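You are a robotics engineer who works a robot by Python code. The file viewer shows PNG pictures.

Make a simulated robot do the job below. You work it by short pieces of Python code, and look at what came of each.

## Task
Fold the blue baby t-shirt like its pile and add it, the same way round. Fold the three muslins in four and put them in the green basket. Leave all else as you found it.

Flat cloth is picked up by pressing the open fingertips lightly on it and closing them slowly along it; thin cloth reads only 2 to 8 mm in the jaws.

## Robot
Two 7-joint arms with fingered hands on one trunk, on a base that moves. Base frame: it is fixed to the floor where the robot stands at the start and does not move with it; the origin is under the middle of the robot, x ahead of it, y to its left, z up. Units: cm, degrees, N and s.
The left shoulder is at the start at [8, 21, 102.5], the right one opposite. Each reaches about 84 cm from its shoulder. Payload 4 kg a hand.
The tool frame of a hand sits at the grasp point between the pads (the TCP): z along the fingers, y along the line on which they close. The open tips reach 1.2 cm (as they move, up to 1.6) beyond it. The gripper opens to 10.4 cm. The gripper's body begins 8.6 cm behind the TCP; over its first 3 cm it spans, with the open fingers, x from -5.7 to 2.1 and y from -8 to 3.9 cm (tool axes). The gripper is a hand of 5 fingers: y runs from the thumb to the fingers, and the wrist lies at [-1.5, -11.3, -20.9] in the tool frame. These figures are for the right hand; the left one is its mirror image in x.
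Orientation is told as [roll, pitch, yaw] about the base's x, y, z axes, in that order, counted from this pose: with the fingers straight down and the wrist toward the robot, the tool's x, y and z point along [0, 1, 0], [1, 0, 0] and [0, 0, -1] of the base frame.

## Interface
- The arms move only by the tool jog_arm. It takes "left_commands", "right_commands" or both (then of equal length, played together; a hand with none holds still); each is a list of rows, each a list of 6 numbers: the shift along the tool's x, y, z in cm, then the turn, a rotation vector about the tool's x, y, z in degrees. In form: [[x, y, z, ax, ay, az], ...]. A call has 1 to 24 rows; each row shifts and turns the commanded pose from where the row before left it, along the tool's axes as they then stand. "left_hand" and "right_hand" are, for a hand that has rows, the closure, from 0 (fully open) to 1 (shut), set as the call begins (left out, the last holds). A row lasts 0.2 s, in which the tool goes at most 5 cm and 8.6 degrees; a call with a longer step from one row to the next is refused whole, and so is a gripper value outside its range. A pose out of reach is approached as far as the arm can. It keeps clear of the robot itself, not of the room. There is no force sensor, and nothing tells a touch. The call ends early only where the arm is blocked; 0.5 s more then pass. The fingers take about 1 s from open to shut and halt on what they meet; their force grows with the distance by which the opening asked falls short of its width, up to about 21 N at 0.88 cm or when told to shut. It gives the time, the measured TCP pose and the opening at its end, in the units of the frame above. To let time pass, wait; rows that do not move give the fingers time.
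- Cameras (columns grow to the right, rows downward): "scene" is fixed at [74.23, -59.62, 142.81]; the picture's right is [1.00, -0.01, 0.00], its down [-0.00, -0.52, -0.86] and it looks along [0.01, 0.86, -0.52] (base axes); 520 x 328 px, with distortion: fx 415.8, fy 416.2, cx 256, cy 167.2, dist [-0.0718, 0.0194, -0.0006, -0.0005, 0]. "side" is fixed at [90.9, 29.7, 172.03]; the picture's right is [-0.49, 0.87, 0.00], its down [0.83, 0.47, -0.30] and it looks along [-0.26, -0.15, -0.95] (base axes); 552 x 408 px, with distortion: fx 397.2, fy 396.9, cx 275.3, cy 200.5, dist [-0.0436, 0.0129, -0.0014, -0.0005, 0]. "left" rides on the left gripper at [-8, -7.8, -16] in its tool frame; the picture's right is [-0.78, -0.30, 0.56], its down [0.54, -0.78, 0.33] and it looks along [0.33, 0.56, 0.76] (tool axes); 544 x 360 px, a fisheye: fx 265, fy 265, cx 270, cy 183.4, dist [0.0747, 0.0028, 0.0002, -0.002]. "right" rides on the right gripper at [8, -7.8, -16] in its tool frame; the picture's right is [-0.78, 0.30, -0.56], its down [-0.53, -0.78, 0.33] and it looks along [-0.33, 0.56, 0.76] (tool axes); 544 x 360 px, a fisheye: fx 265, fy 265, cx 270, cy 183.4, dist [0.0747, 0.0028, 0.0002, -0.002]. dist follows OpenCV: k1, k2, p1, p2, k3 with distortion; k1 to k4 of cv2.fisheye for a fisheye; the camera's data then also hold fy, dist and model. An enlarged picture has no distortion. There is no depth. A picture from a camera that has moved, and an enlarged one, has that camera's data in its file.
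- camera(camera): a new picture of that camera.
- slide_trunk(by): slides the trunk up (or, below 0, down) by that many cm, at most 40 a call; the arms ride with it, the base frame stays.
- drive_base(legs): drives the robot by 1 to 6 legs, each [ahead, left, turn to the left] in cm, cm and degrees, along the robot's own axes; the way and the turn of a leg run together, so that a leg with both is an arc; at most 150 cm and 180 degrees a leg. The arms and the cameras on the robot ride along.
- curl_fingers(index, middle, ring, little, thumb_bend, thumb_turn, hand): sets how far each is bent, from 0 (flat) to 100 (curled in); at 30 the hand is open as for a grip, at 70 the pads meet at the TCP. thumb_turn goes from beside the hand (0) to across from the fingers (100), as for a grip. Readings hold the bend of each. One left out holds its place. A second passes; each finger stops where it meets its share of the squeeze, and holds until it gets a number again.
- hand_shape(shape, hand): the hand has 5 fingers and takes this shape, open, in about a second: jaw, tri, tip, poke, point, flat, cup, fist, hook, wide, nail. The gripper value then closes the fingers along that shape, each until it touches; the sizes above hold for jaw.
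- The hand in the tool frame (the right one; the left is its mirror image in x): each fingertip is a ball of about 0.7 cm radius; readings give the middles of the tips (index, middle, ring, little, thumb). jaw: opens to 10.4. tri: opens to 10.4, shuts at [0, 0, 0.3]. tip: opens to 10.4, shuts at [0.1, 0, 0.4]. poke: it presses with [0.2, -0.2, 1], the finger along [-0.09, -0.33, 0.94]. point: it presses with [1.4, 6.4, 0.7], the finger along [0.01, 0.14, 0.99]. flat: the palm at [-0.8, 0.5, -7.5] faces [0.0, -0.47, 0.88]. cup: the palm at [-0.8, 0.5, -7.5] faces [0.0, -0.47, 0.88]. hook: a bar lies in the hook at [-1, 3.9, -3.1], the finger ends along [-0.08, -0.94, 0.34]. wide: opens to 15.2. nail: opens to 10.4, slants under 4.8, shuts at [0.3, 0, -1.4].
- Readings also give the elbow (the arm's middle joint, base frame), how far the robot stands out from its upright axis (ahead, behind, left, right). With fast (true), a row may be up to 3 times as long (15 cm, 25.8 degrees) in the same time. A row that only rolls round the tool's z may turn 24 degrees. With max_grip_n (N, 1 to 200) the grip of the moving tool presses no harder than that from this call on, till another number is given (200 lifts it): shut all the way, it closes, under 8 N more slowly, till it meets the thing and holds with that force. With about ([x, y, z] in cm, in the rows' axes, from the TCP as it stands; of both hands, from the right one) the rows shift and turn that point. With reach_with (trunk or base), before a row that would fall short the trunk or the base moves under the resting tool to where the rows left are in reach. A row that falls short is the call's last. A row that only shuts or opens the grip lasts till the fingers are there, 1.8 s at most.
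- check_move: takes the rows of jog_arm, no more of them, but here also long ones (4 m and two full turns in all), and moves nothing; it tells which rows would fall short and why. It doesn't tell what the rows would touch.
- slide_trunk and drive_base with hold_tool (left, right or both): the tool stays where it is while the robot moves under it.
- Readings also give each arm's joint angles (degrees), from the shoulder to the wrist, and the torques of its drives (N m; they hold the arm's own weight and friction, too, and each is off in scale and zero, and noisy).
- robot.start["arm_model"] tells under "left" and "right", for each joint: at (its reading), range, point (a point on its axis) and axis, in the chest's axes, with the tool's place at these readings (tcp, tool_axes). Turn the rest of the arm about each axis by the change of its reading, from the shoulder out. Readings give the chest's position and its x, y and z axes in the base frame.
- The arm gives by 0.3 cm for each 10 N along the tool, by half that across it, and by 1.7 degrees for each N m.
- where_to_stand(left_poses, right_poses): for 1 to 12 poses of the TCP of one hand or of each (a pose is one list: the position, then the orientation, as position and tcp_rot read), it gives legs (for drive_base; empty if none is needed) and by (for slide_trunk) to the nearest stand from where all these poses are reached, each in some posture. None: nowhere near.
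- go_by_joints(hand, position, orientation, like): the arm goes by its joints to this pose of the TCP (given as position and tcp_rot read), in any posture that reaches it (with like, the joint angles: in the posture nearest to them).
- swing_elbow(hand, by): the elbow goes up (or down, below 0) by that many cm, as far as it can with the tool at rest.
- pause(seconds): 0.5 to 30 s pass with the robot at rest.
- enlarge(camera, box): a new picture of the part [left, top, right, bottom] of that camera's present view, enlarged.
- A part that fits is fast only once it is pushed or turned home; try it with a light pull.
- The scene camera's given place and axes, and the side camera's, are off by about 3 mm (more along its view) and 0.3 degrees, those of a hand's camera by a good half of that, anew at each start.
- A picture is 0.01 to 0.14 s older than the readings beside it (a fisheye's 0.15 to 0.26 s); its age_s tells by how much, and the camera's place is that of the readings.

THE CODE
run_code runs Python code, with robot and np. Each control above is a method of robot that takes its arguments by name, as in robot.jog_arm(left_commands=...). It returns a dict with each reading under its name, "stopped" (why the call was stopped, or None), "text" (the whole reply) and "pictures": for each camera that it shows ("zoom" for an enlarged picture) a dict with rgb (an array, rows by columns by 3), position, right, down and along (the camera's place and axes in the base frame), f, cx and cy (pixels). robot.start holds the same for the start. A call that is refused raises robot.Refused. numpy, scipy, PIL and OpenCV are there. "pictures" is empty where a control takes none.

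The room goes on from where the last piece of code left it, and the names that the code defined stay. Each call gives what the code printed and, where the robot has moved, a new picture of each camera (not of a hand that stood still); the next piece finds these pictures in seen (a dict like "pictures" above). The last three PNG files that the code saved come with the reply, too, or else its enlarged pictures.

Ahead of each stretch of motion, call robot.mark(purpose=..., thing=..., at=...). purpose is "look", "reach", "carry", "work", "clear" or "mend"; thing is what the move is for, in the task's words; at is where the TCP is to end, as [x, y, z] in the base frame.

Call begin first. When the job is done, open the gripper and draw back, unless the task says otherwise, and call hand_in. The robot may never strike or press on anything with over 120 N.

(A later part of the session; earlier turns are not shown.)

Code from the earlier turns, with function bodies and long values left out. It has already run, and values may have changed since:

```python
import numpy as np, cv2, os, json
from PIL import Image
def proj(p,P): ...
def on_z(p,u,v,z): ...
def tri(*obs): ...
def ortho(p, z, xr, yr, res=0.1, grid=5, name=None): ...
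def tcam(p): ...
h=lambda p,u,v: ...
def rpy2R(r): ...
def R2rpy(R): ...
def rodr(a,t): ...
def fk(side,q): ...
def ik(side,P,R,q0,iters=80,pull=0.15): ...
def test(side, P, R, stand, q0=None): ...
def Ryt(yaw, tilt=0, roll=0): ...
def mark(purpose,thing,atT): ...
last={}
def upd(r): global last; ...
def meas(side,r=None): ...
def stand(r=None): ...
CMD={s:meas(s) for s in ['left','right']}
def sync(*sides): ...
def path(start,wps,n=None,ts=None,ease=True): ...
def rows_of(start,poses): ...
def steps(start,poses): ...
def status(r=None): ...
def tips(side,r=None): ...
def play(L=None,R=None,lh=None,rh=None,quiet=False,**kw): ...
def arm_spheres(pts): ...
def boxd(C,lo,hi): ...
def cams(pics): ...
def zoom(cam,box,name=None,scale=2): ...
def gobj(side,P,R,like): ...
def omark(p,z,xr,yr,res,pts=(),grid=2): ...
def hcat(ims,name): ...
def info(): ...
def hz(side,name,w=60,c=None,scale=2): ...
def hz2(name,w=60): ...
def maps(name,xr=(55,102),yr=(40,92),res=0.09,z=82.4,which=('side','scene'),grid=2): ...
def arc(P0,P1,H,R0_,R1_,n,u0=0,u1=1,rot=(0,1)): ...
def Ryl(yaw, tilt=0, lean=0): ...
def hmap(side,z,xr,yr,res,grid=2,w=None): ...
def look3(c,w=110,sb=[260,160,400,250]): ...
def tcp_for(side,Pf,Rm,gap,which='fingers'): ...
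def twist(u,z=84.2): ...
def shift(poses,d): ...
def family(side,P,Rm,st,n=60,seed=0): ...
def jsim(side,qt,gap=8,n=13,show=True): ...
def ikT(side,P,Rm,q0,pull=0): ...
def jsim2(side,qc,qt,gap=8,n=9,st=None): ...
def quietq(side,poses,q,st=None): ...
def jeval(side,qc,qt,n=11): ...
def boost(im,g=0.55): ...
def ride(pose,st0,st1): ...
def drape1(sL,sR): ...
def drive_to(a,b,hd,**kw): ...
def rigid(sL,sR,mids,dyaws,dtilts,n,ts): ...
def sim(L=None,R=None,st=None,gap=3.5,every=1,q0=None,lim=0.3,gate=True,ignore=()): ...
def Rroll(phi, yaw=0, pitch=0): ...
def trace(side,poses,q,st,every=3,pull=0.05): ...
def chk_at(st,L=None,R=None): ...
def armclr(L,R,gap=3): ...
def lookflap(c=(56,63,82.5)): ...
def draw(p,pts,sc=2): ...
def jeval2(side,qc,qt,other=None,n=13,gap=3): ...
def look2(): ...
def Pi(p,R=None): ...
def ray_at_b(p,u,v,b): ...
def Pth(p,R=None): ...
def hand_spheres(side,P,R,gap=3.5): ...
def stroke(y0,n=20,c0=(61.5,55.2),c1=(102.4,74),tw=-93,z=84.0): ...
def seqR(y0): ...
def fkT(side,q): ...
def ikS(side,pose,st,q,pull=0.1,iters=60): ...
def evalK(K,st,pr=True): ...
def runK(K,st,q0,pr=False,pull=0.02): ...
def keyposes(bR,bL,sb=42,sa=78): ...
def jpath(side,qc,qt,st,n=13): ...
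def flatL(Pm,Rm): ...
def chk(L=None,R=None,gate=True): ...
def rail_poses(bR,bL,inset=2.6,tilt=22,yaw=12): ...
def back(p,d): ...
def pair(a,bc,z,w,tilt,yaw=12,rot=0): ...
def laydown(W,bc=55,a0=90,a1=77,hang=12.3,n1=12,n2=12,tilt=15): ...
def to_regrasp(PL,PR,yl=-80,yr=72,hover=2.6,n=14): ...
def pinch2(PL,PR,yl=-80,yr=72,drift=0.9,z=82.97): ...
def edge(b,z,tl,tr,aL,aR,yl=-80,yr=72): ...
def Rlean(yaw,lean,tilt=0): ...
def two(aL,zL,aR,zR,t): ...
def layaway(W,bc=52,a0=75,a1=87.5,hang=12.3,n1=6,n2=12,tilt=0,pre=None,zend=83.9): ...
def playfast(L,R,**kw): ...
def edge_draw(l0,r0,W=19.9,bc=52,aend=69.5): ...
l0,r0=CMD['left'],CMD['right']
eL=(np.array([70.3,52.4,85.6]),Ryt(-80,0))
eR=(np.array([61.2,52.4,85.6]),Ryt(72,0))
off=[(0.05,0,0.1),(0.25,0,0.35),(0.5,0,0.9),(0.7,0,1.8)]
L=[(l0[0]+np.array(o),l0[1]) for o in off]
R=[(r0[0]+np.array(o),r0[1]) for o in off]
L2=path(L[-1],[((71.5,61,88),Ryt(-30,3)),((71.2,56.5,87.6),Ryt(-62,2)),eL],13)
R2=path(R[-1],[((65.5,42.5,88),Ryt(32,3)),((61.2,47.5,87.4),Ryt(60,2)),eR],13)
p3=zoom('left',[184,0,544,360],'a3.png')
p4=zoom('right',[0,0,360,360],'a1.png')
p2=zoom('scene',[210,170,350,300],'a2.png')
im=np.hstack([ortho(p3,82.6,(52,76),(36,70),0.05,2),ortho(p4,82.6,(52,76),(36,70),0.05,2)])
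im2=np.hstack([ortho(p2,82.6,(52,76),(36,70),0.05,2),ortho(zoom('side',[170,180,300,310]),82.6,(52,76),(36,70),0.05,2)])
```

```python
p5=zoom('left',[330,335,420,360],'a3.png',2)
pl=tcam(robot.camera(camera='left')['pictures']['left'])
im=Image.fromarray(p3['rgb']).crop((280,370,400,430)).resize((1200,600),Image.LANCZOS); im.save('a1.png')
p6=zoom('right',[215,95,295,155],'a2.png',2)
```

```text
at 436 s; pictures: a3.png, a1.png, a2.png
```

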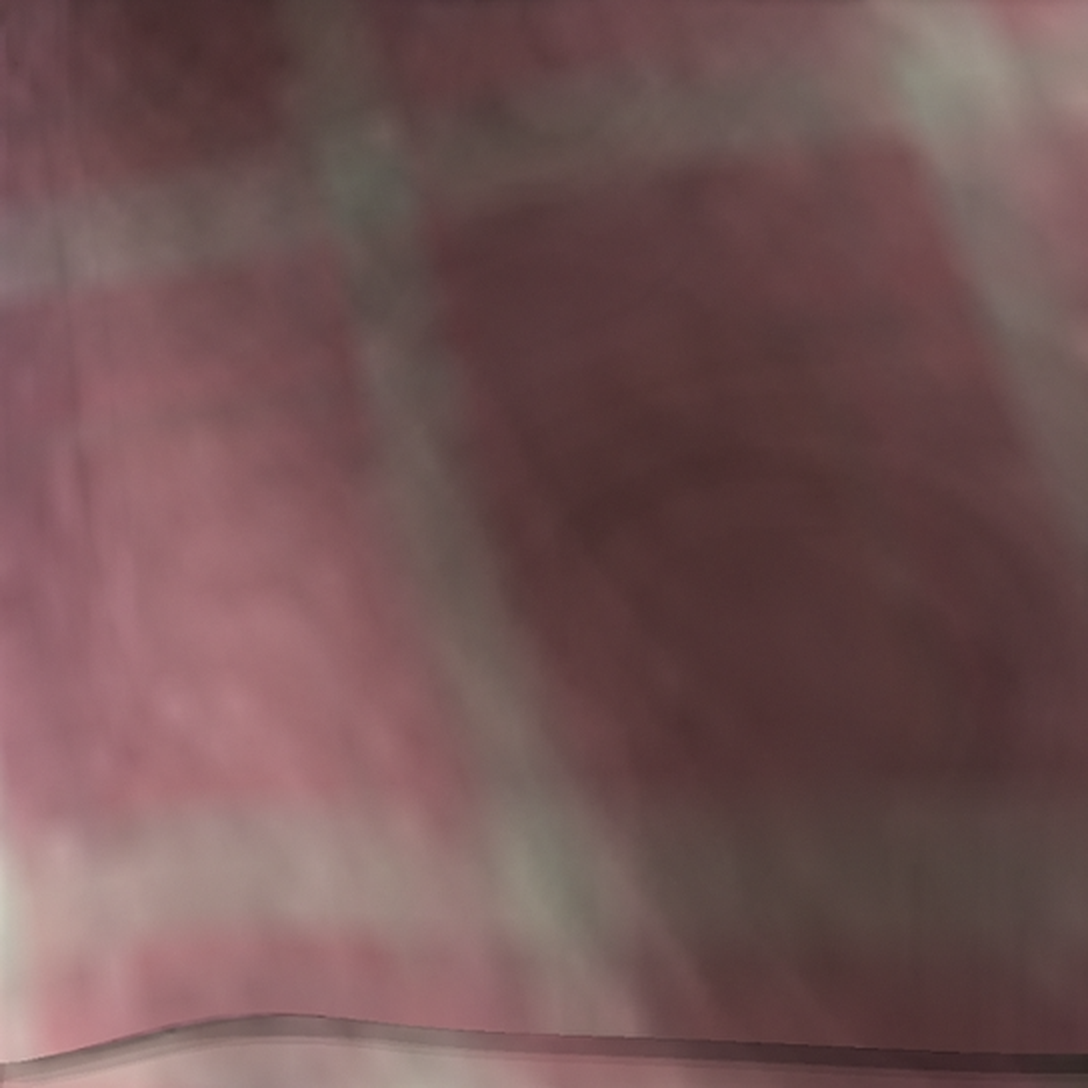

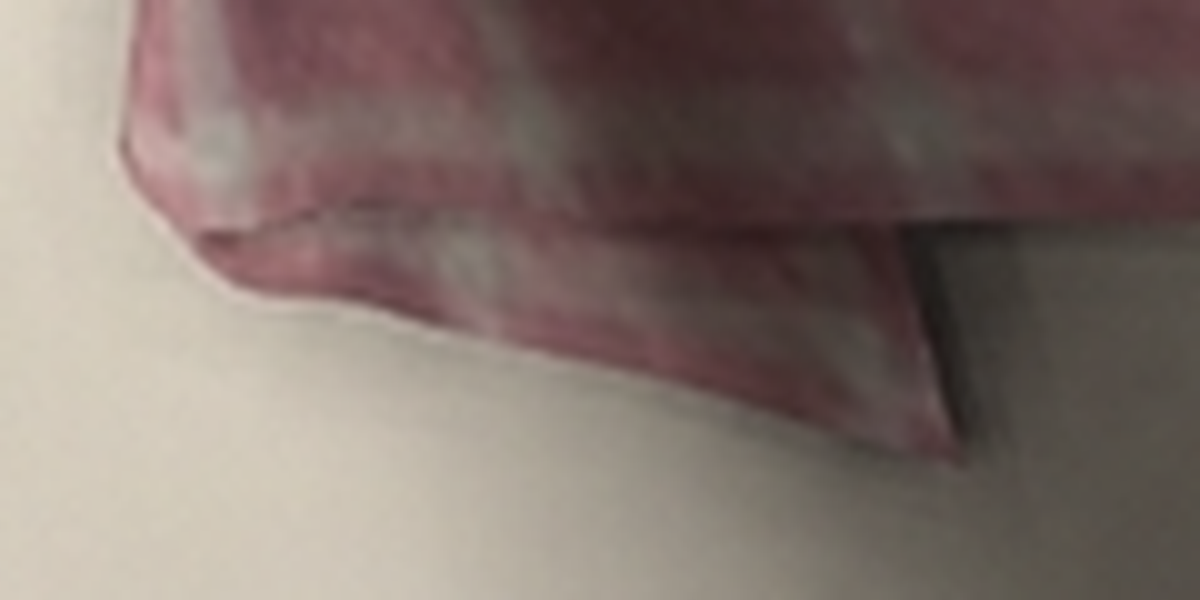

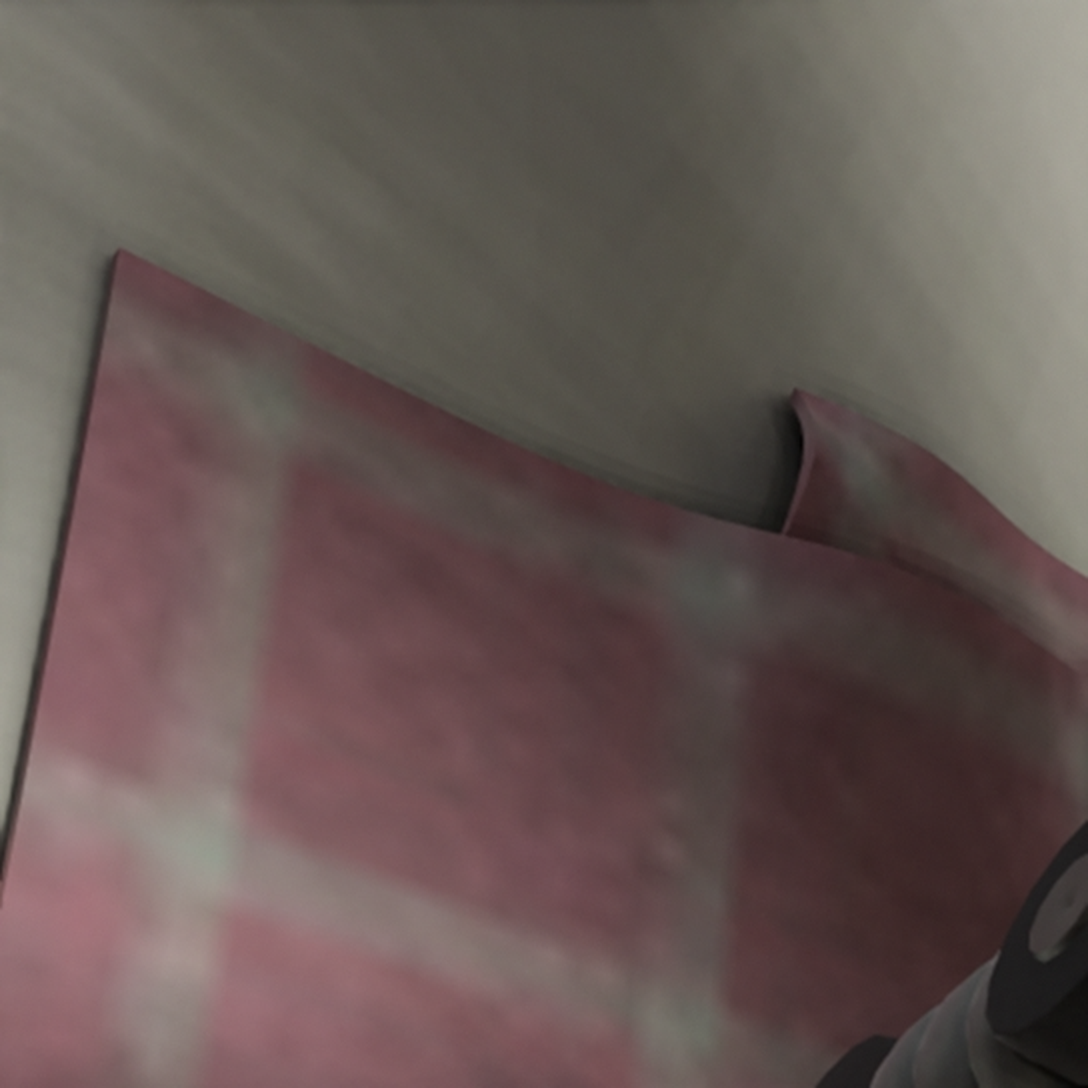

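```python
def ortho_a(p,a,br,zr,res=0.05,grid=2):
    zs=np.arange(zr[1],zr[0],-res); ys=np.arange(br[1],br[0],-res)
    Z,Y=np.meshgrid(zs,ys,indexing='ij')
    uv=proj(p,np.stack([np.full(Z.size,a),Y.ravel(),Z.ravel()],1)).astype(np.float32)
    im=np.ascontiguousarray(cv2.remap(p['rgb'],uv[:,0].reshape(Z.shape),uv[:,1].reshape(Z.shape),cv2.INTER_CUBIC))
    for z in np.arange(np.ceil(zr[0]/grid)*grid,zr[1],grid):
        r=int(round((zr[1]-z)/res)); cv2.line(im,(0,r),(25,r),(255,0,0),1); cv2.putText(im,f'{z:.0f}',(2,r-2),0,0.4,(255,0,0),1)
    for y in np.arange(np.ceil(br[0]/5)*5,br[1],5):
        c=int(round((br[1]-y)/res)); cv2.line(im,(c,0),(c,25),(255,0,0),1); cv2.putText(im,f'{y:.0f}',(c+2,12),0,0.4,(255,0,0),1)
    return im
print(robot.start['pictures'].keys())
s0=tcam(robot.start['pictures']['scene']); s1=tcam(robot.start['pictures']['side'])
ims=[ortho_a(s0,104.1,(5,95),(96,116),0.07),ortho_a(p3,104.1,(5,95),(96,116),0.07)]
for k in ('left','right'):
    ims.append(ortho_a(tcam(robot.start['pictures'][k]),104.1,(5,95),(96,116),0.07))
Image.fromarray(np.vstack(ims)).save('o.png')
Image.fromarray(np.hstack([np.array(Image.fromarray(robot.start['pictures']['scene']['rgb']).crop((400,100,520,328)).resize((480,912),Image.LANCZOS)),np.array(Image.fromarray(robot.start['pictures']['side']['rgb']).crop((0,180,120,408)).resize((480,912),Image.LANCZOS))])).save('a1.png')
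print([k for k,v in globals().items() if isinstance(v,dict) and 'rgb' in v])
```

```text
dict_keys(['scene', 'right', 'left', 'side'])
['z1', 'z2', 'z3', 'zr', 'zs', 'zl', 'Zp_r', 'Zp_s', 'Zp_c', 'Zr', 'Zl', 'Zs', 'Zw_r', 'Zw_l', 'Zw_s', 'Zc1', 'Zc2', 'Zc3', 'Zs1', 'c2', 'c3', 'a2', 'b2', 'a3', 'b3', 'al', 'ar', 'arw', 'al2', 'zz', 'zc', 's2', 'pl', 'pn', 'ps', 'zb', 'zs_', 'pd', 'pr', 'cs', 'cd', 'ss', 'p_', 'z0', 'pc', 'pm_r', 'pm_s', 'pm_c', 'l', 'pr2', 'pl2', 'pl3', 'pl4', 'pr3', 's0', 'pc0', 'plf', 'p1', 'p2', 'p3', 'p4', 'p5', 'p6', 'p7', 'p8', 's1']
at 436 s; pictures: o.png, a1.png
```

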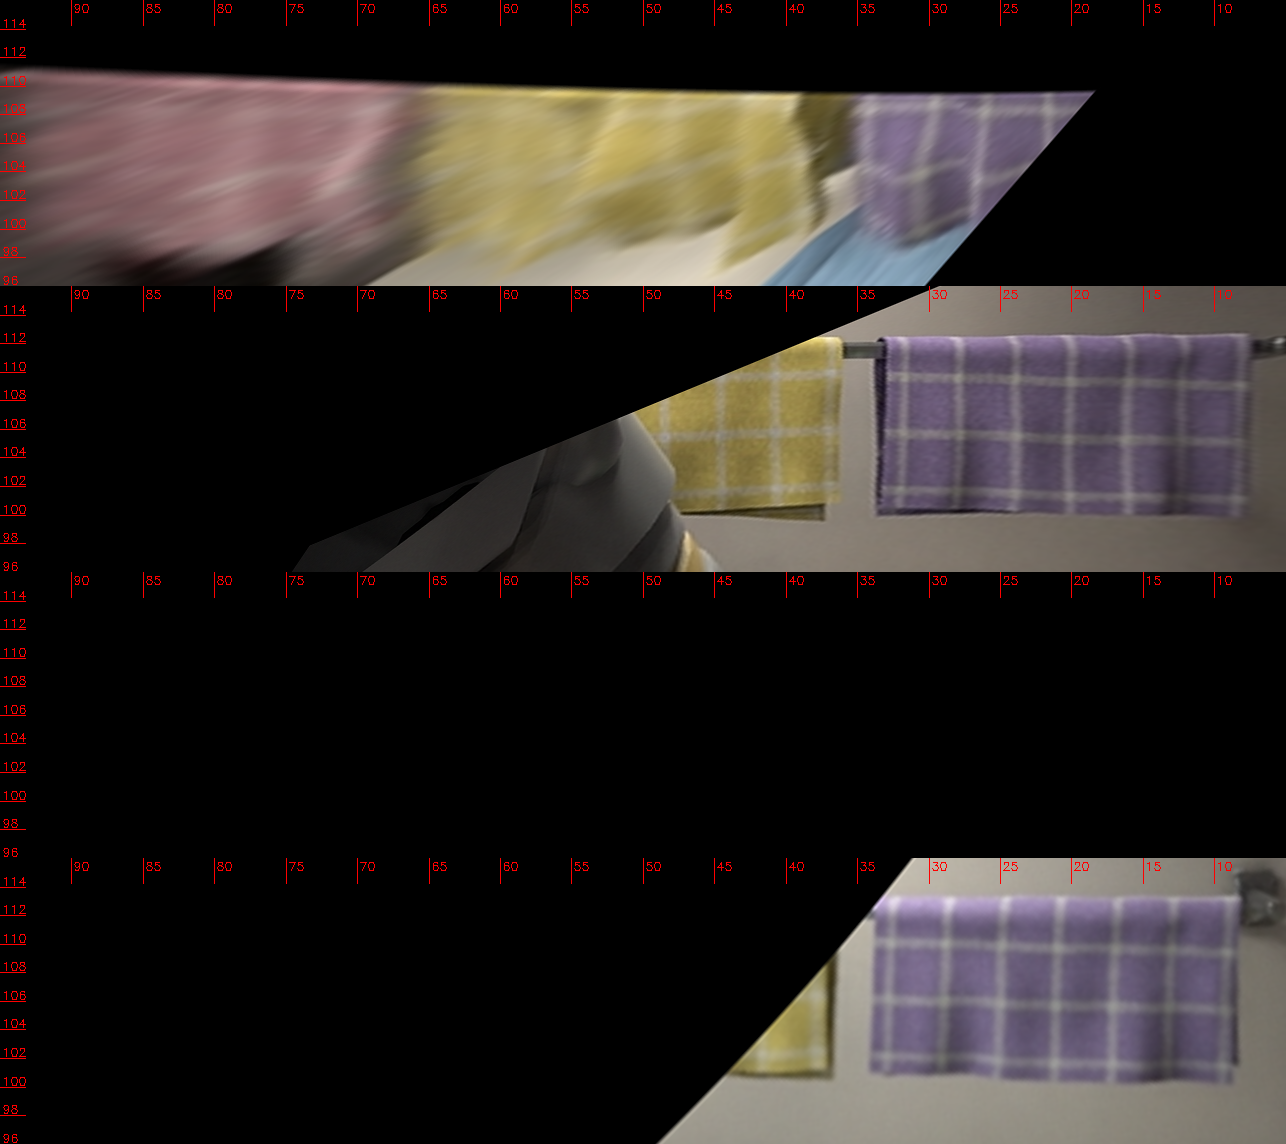

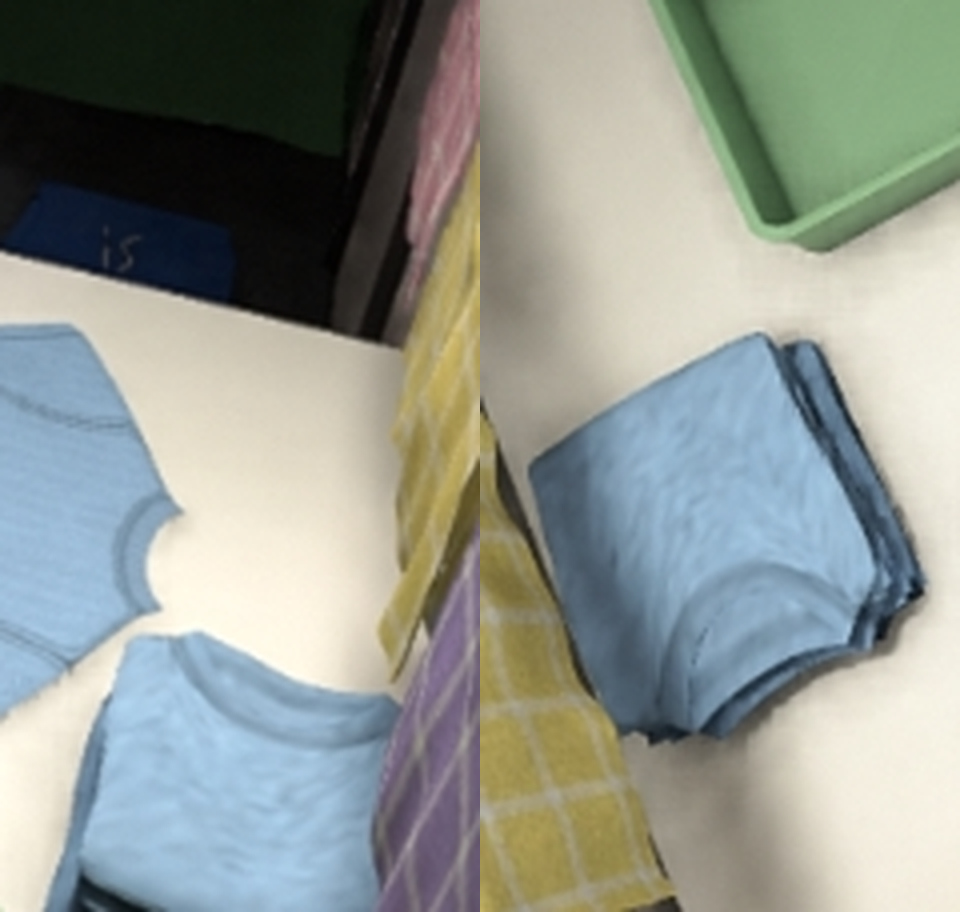

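```python
p6=zoom('right',[262,105,322,165],'a2.png',2)
p7=zoom('scene',[262,250,298,278],'a3.png',2.5)
ims=[]
for nm in ['pm_r','pm_s','pm_c','pl2','pl3','pl4','pr3','pr2','plf','pc0']:
    im=Image.fromarray(globals()[nm]['rgb']); im.thumbnail((380,380)); c=Image.new('RGB',(380,380)); c.paste(im); ims.append(np.array(c))
Image.fromarray(np.vstack([np.hstack(ims[:5]),np.hstack(ims[5:])])).save('o.png')
import os,glob
print(os.getcwd(), len(glob.glob('*.png')), sorted(glob.glob('*.png'))[-30:])
```

```text
/workdir/runs/start0 14 ['a.png', 'a1.png', 'a2.png', 'a3.png', 'b.png', 'c.png', 'o.png', 'o_right.png', 'o_scene.png', 'o_side.png', 'right_big.png', 'scene_big.png', 'side_big.png', 'w_right.png']
at 436 s; pictures: a2.png, a3.png, o.png
```

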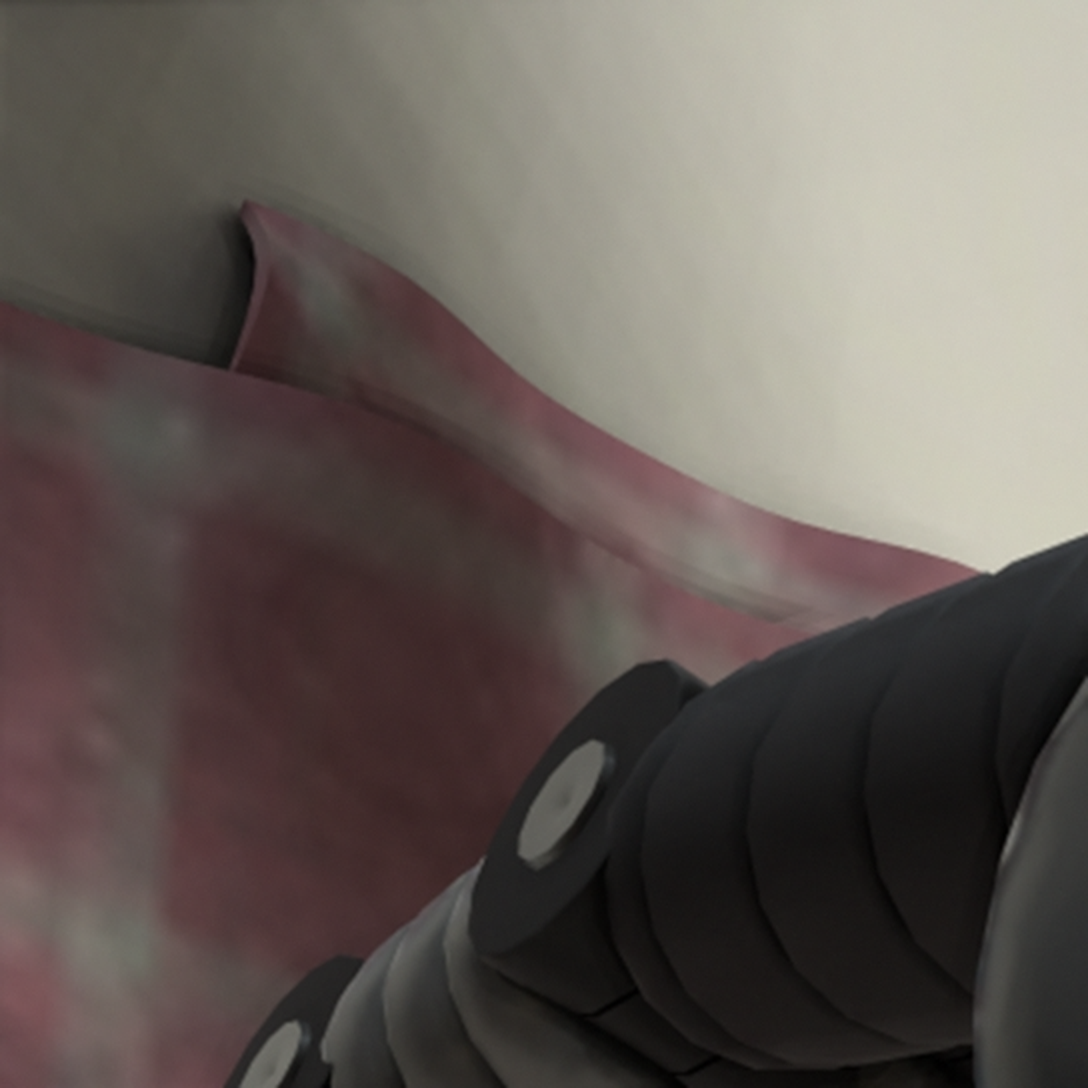

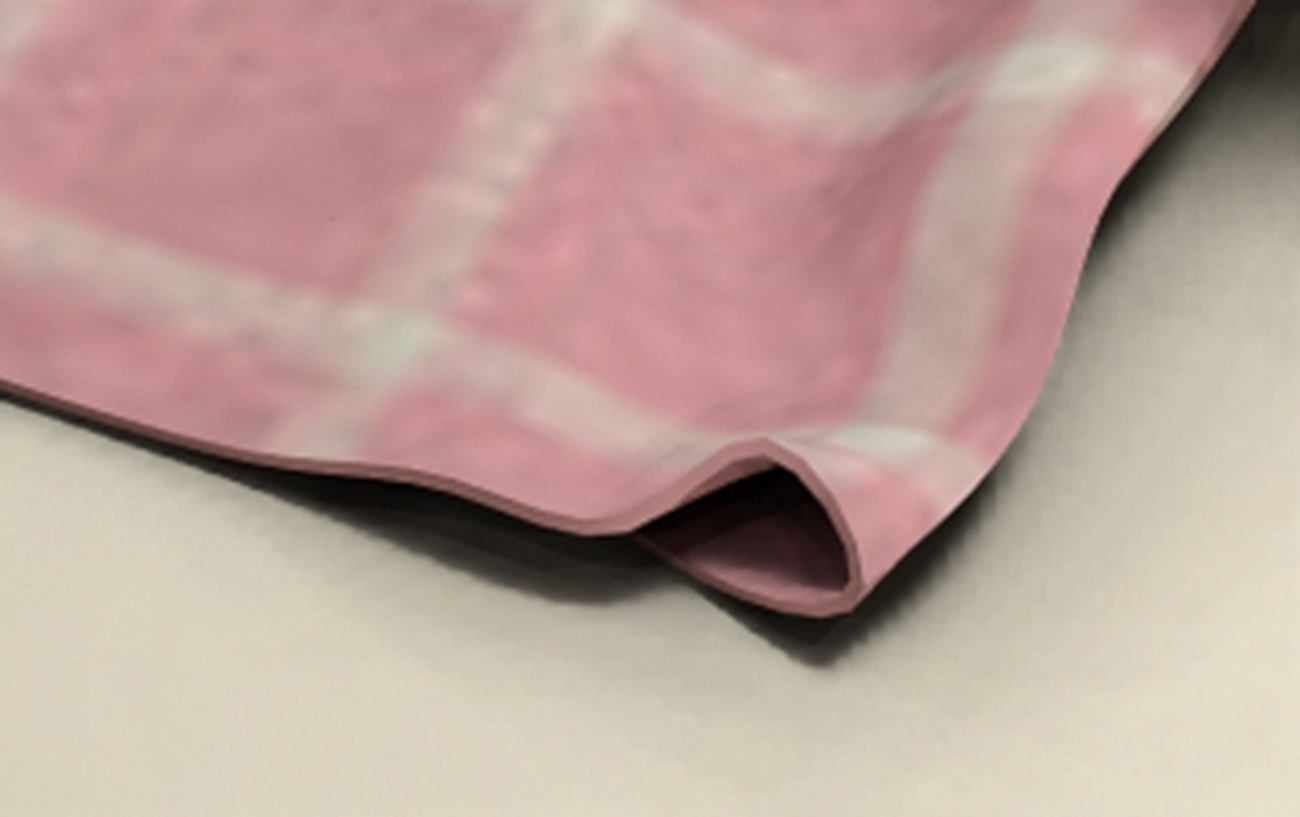

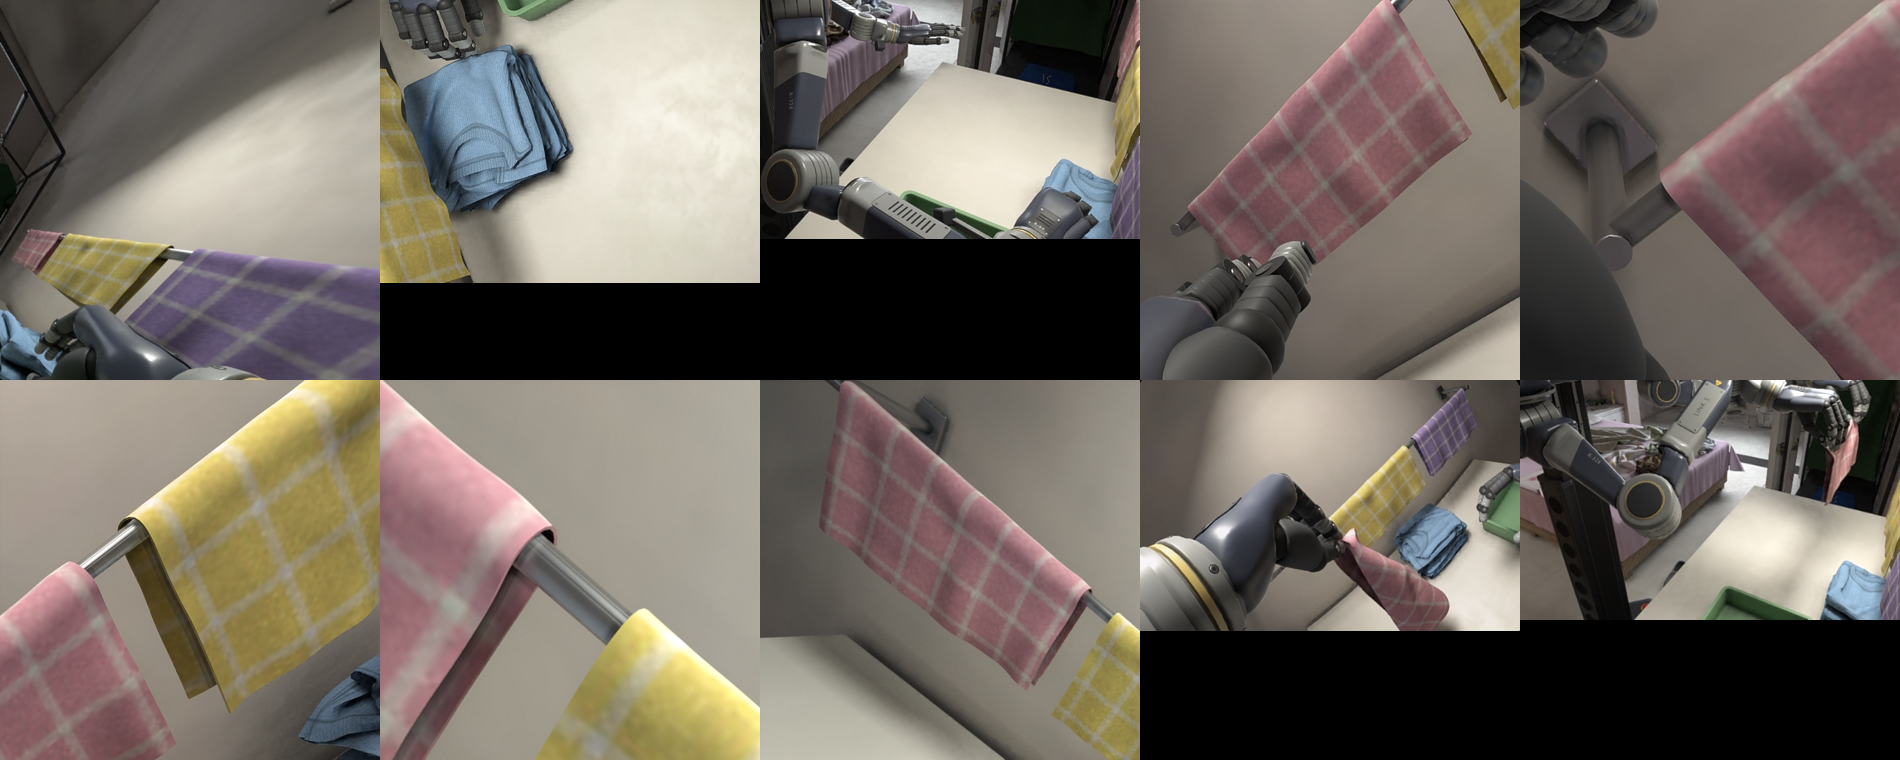

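```python
c=lambda u,v:(p3,280+u/10,370+v/10)
for nm,a,b in [('corner',(960,460),(245,203)),('b1',(865,365),(320,290)),('b2',(475,260),(720,550)),('t2',(925,130),(150,435)),('t3',(530,140),(595,630))]:
    print(nm,tri(c(*a),h(p6,*b)))
for z in (82.3,83,83.6,84.2):
    print(z,[on_z(*c(*a),z).round(1)[:2] for a in [(215,170),(125,150),(200,250),(255,295),(340,300)]])
```

```text
corner (array([63.5, 66.3, 82.6]), [0.2, 0.2])
b1 (array([64. , 65.6, 82.9]), [0.2, 0.2])
b2 (array([67.4, 64.8, 83.1]), [0.2, 0.2])
t2 (array([62.6, 63.8, 82.9]), [0.17, 0.17])
t3 (array([66.5, 63.9, 82.8]), [0.21, 0.21])
82.3 [array([70.9, 64.2]), array([72.1, 64. ]), array([71.3, 64.9]), array([70.7, 65.3]), array([69.6, 65.4])]
83 [array([70.5, 64. ]), array([71.7, 63.8]), array([70.9, 64.7]), array([70.3, 65.1]), array([69.3, 65.1])]
83.6 [array([70.2, 63.8]), array([71.4, 63.6]), array([70.6, 64.5]), array([70. , 64.9]), array([69. , 64.9])]
84.2 [array([69.9, 63.7]), array([71. , 63.5]), array([70.3, 64.4]), array([69.7, 64.7]), array([68.8, 64.7])]
at 436 s; pictures: none, as the robot has not moved
```

```python
eL=(np.array([65.5,62.1,86.0]),Ryt(-12,0)); eR=(np.array([65.2,42.5,86.0]),Ryt(12,0))
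L=path(CMD['left'],[((70.2,57,87.2),Ryt(-62,1)),((68,62,87.3),Ryt(-32,1)),eL],13); R=path(CMD['right'],[((60.8,47.5,87.2),Ryt(58,1)),((62.5,42.7,87.3),Ryt(32,1)),eR],13)
sim(L,R,gap=10.4); chk(L,R)
mark('mend','pink muslin',eL[0])
play(L,R,lh=0.0,rh=0.0)
p3=zoom('left',[215,20,544,360],'a3.png')
p4=zoom('right',[0,0,340,360],'a1.png')
p2=zoom('scene',[210,170,350,300]); ps=zoom('side',[170,180,300,310])
im=np.hstack([ortho(p3,82.6,(52,76),(36,70),0.05,2),ortho(p4,82.6,(52,76),(36,70),0.05,2)]); im2=np.hstack([ortho(p2,82.6,(52,76),(36,70),0.05,2),ortho(ps,82.6,(52,76),(36,70),0.05,2)]); Image.fromarray(np.vstack([im,im2])).save('o.png')
print(np.array(last['left_fingertips']),np.array(last['right_fingertips']),last['left_bend'],last['right_bend'])
```

```text
{'left table': (6.1, 0), 'right table': (6.1, 0), 'right basket': (5.0, 12), 'arms': (1.1, 0)} {'left': array([ 53.,  35., -65.,  83.,  31., -61.,   0.]), 'right': array([  6.,  48., -71.,  70.,  16., -65.,  51.])}
every row is in reach
t 439.3 stopped None stand [  9.8  38.1   0.  126.2]
 left: P [65.58 62.22 86.07] rpy [ -0.2  -0.4 -12. ] err [0.08 0.12 0.07] 0.4 gap 9.9 q [ 53.  34. -65.  84.  31. -61.   0.] elb [ 25.5  73.  101. ]
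 right: P [65.14 42.43 85.98] rpy [-0.3  0.3 11.9] err [-0.06 -0.07 -0.02] 0.4 gap 9.74 q [  7.  51. -76.  70.  19. -64.  54.] elb [ 39.9  11.8 106.9]
[[-0.7  5.8  0.2]
 [ 1.1  5.8  0.4]
 [ 2.9  5.9  0.1]
 [ 4.2  5.7 -1.9]
 [ 0.  -6.   0.2]] [[ 0.5  5.9  0.3]
 [-1.   5.9  0.4]
 [-2.8  5.9  0. ]
 [-4.3  5.7 -1.9]
 [-0.1 -5.9  0.1]] [30.0, 30.0, 30.0, 30.0, 33.0, 98.0] [31.0, 30.0, 30.0, 30.0, 34.0, 97.0]
at 440 s; pictures: scene, right, left, side, a3.png, a1.png, o.png
```

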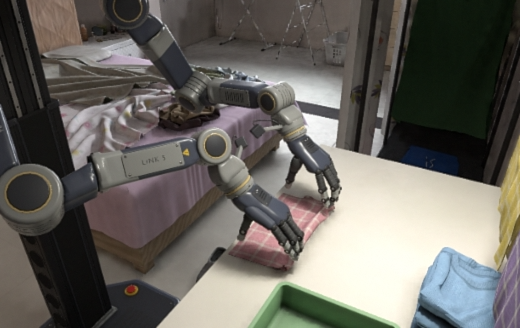

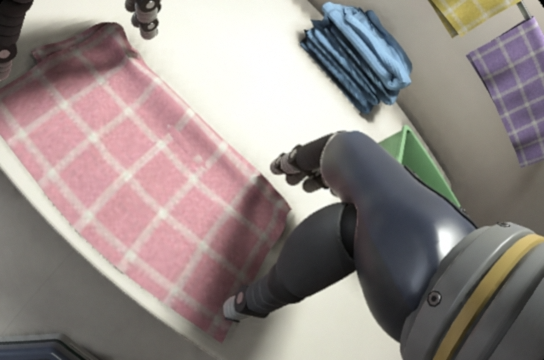

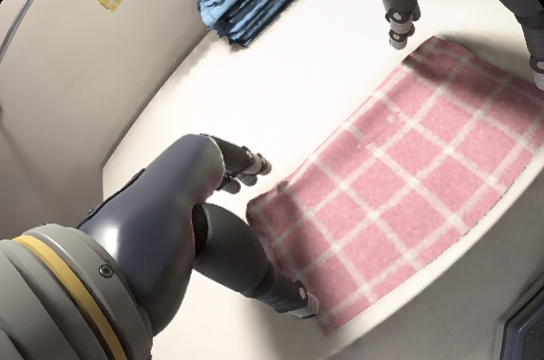

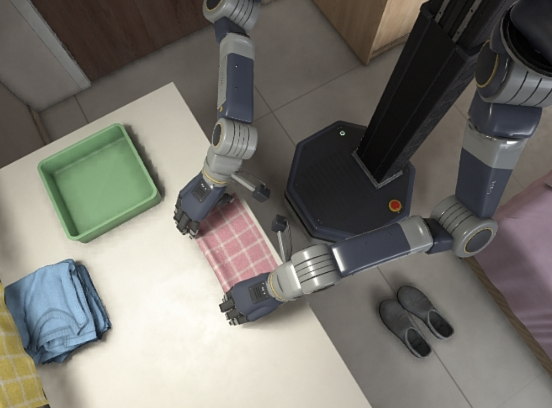

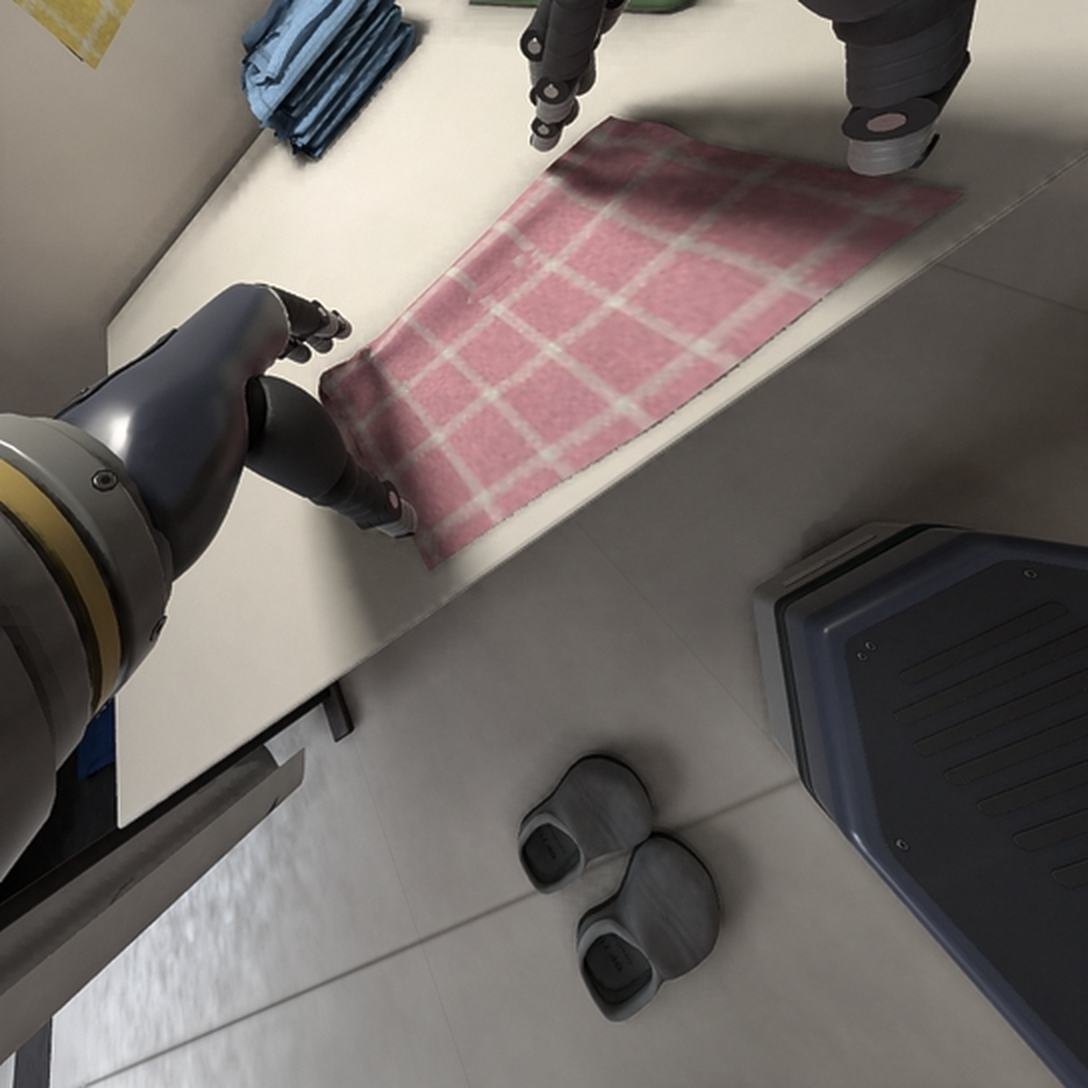

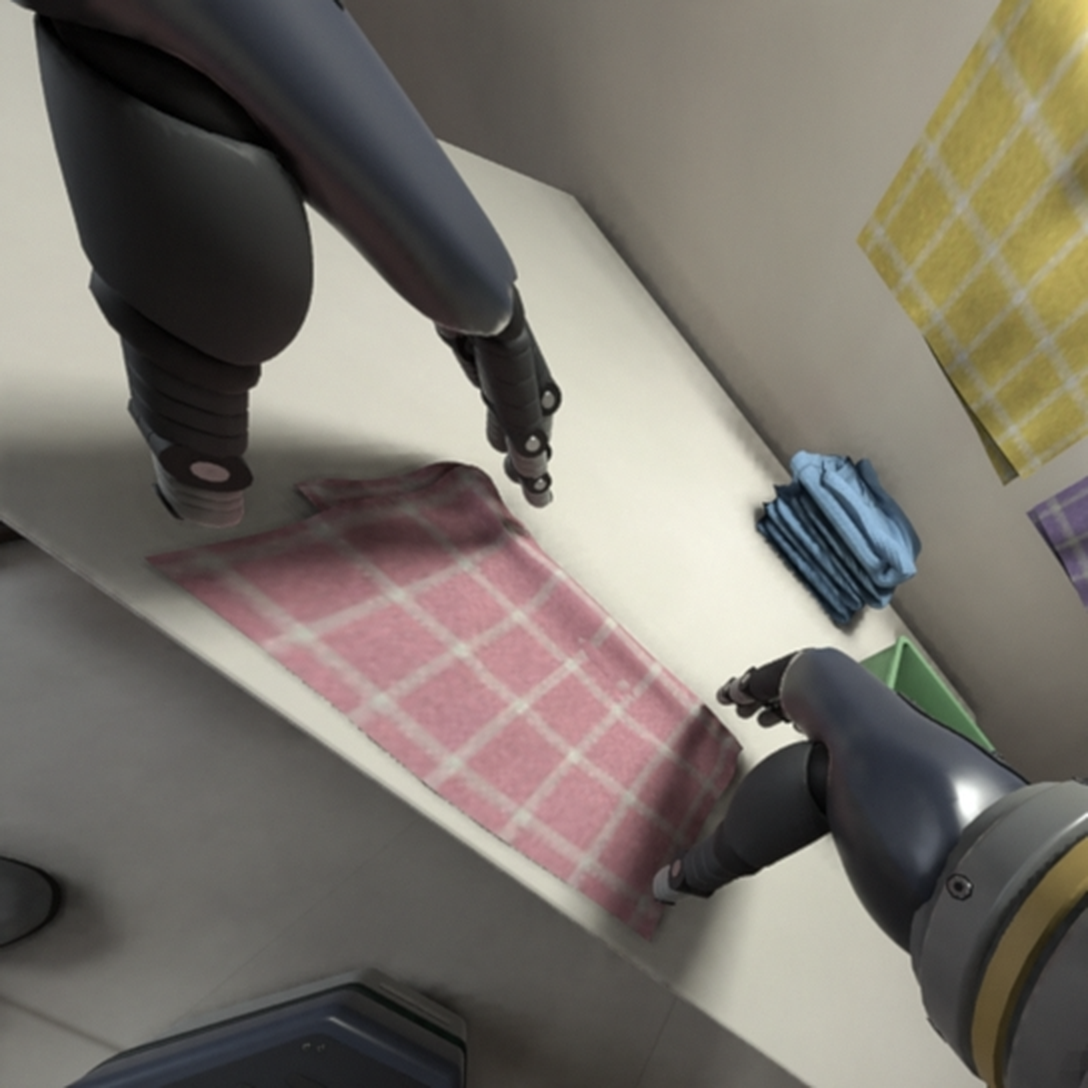

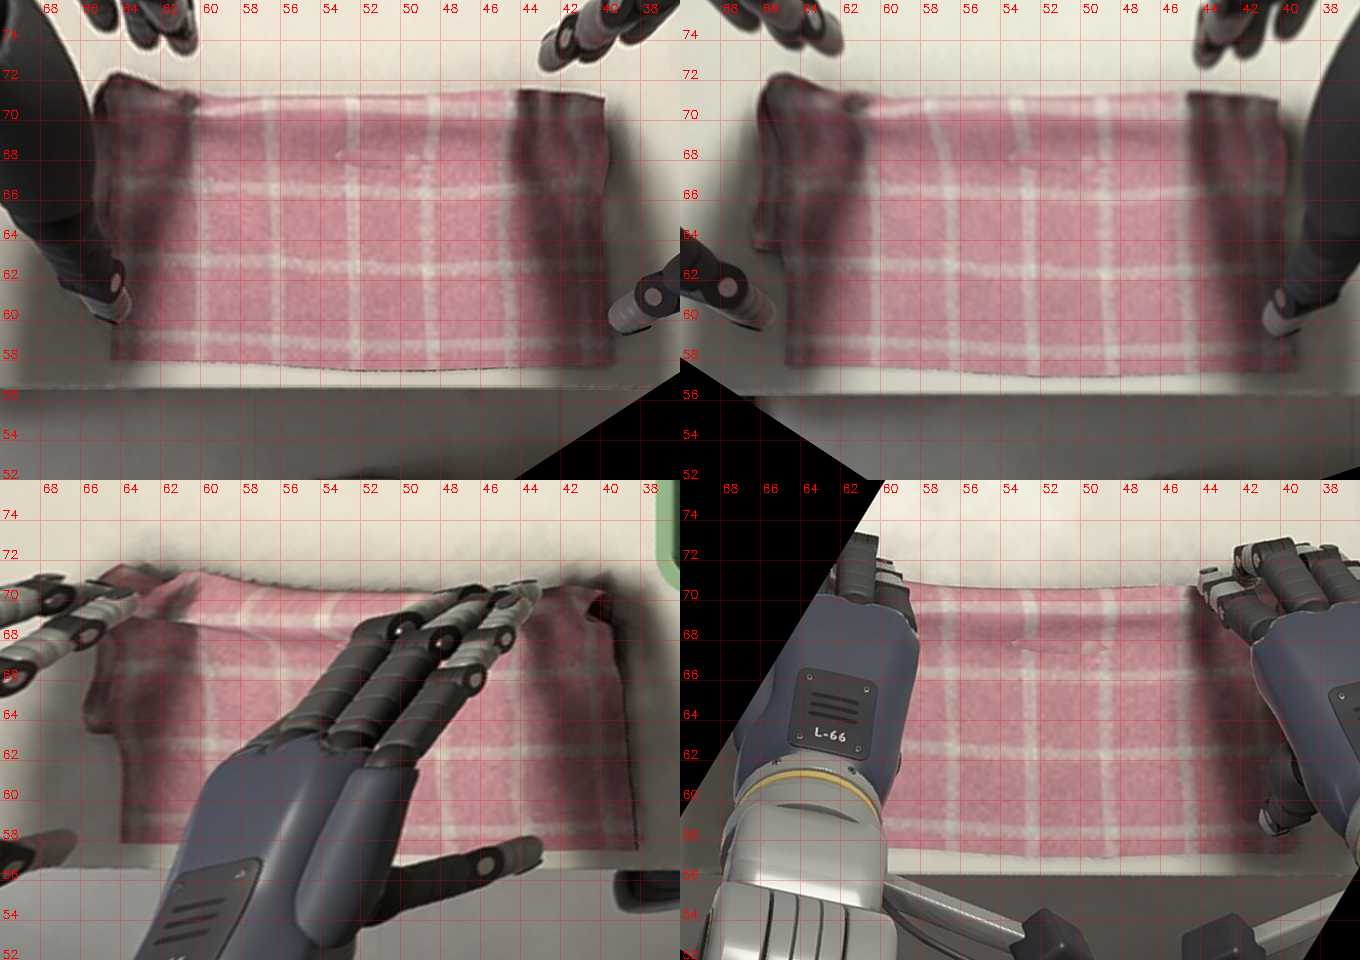

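```python
c=np.array([67.8,50.5,82.6])
p5=hz('left','a3.png',45,c=c); p6=hz('right','a1.png',45,c=c)
pp=tcam(robot.camera(camera='side')['pictures']['side']); u,v=proj(pp,c)[0]
p7=zoom('side',[u-35,v-35,u+35,v+35],'a2.png')
```

```text
at 444 s; pictures: a3.png, a1.png, a2.png
```

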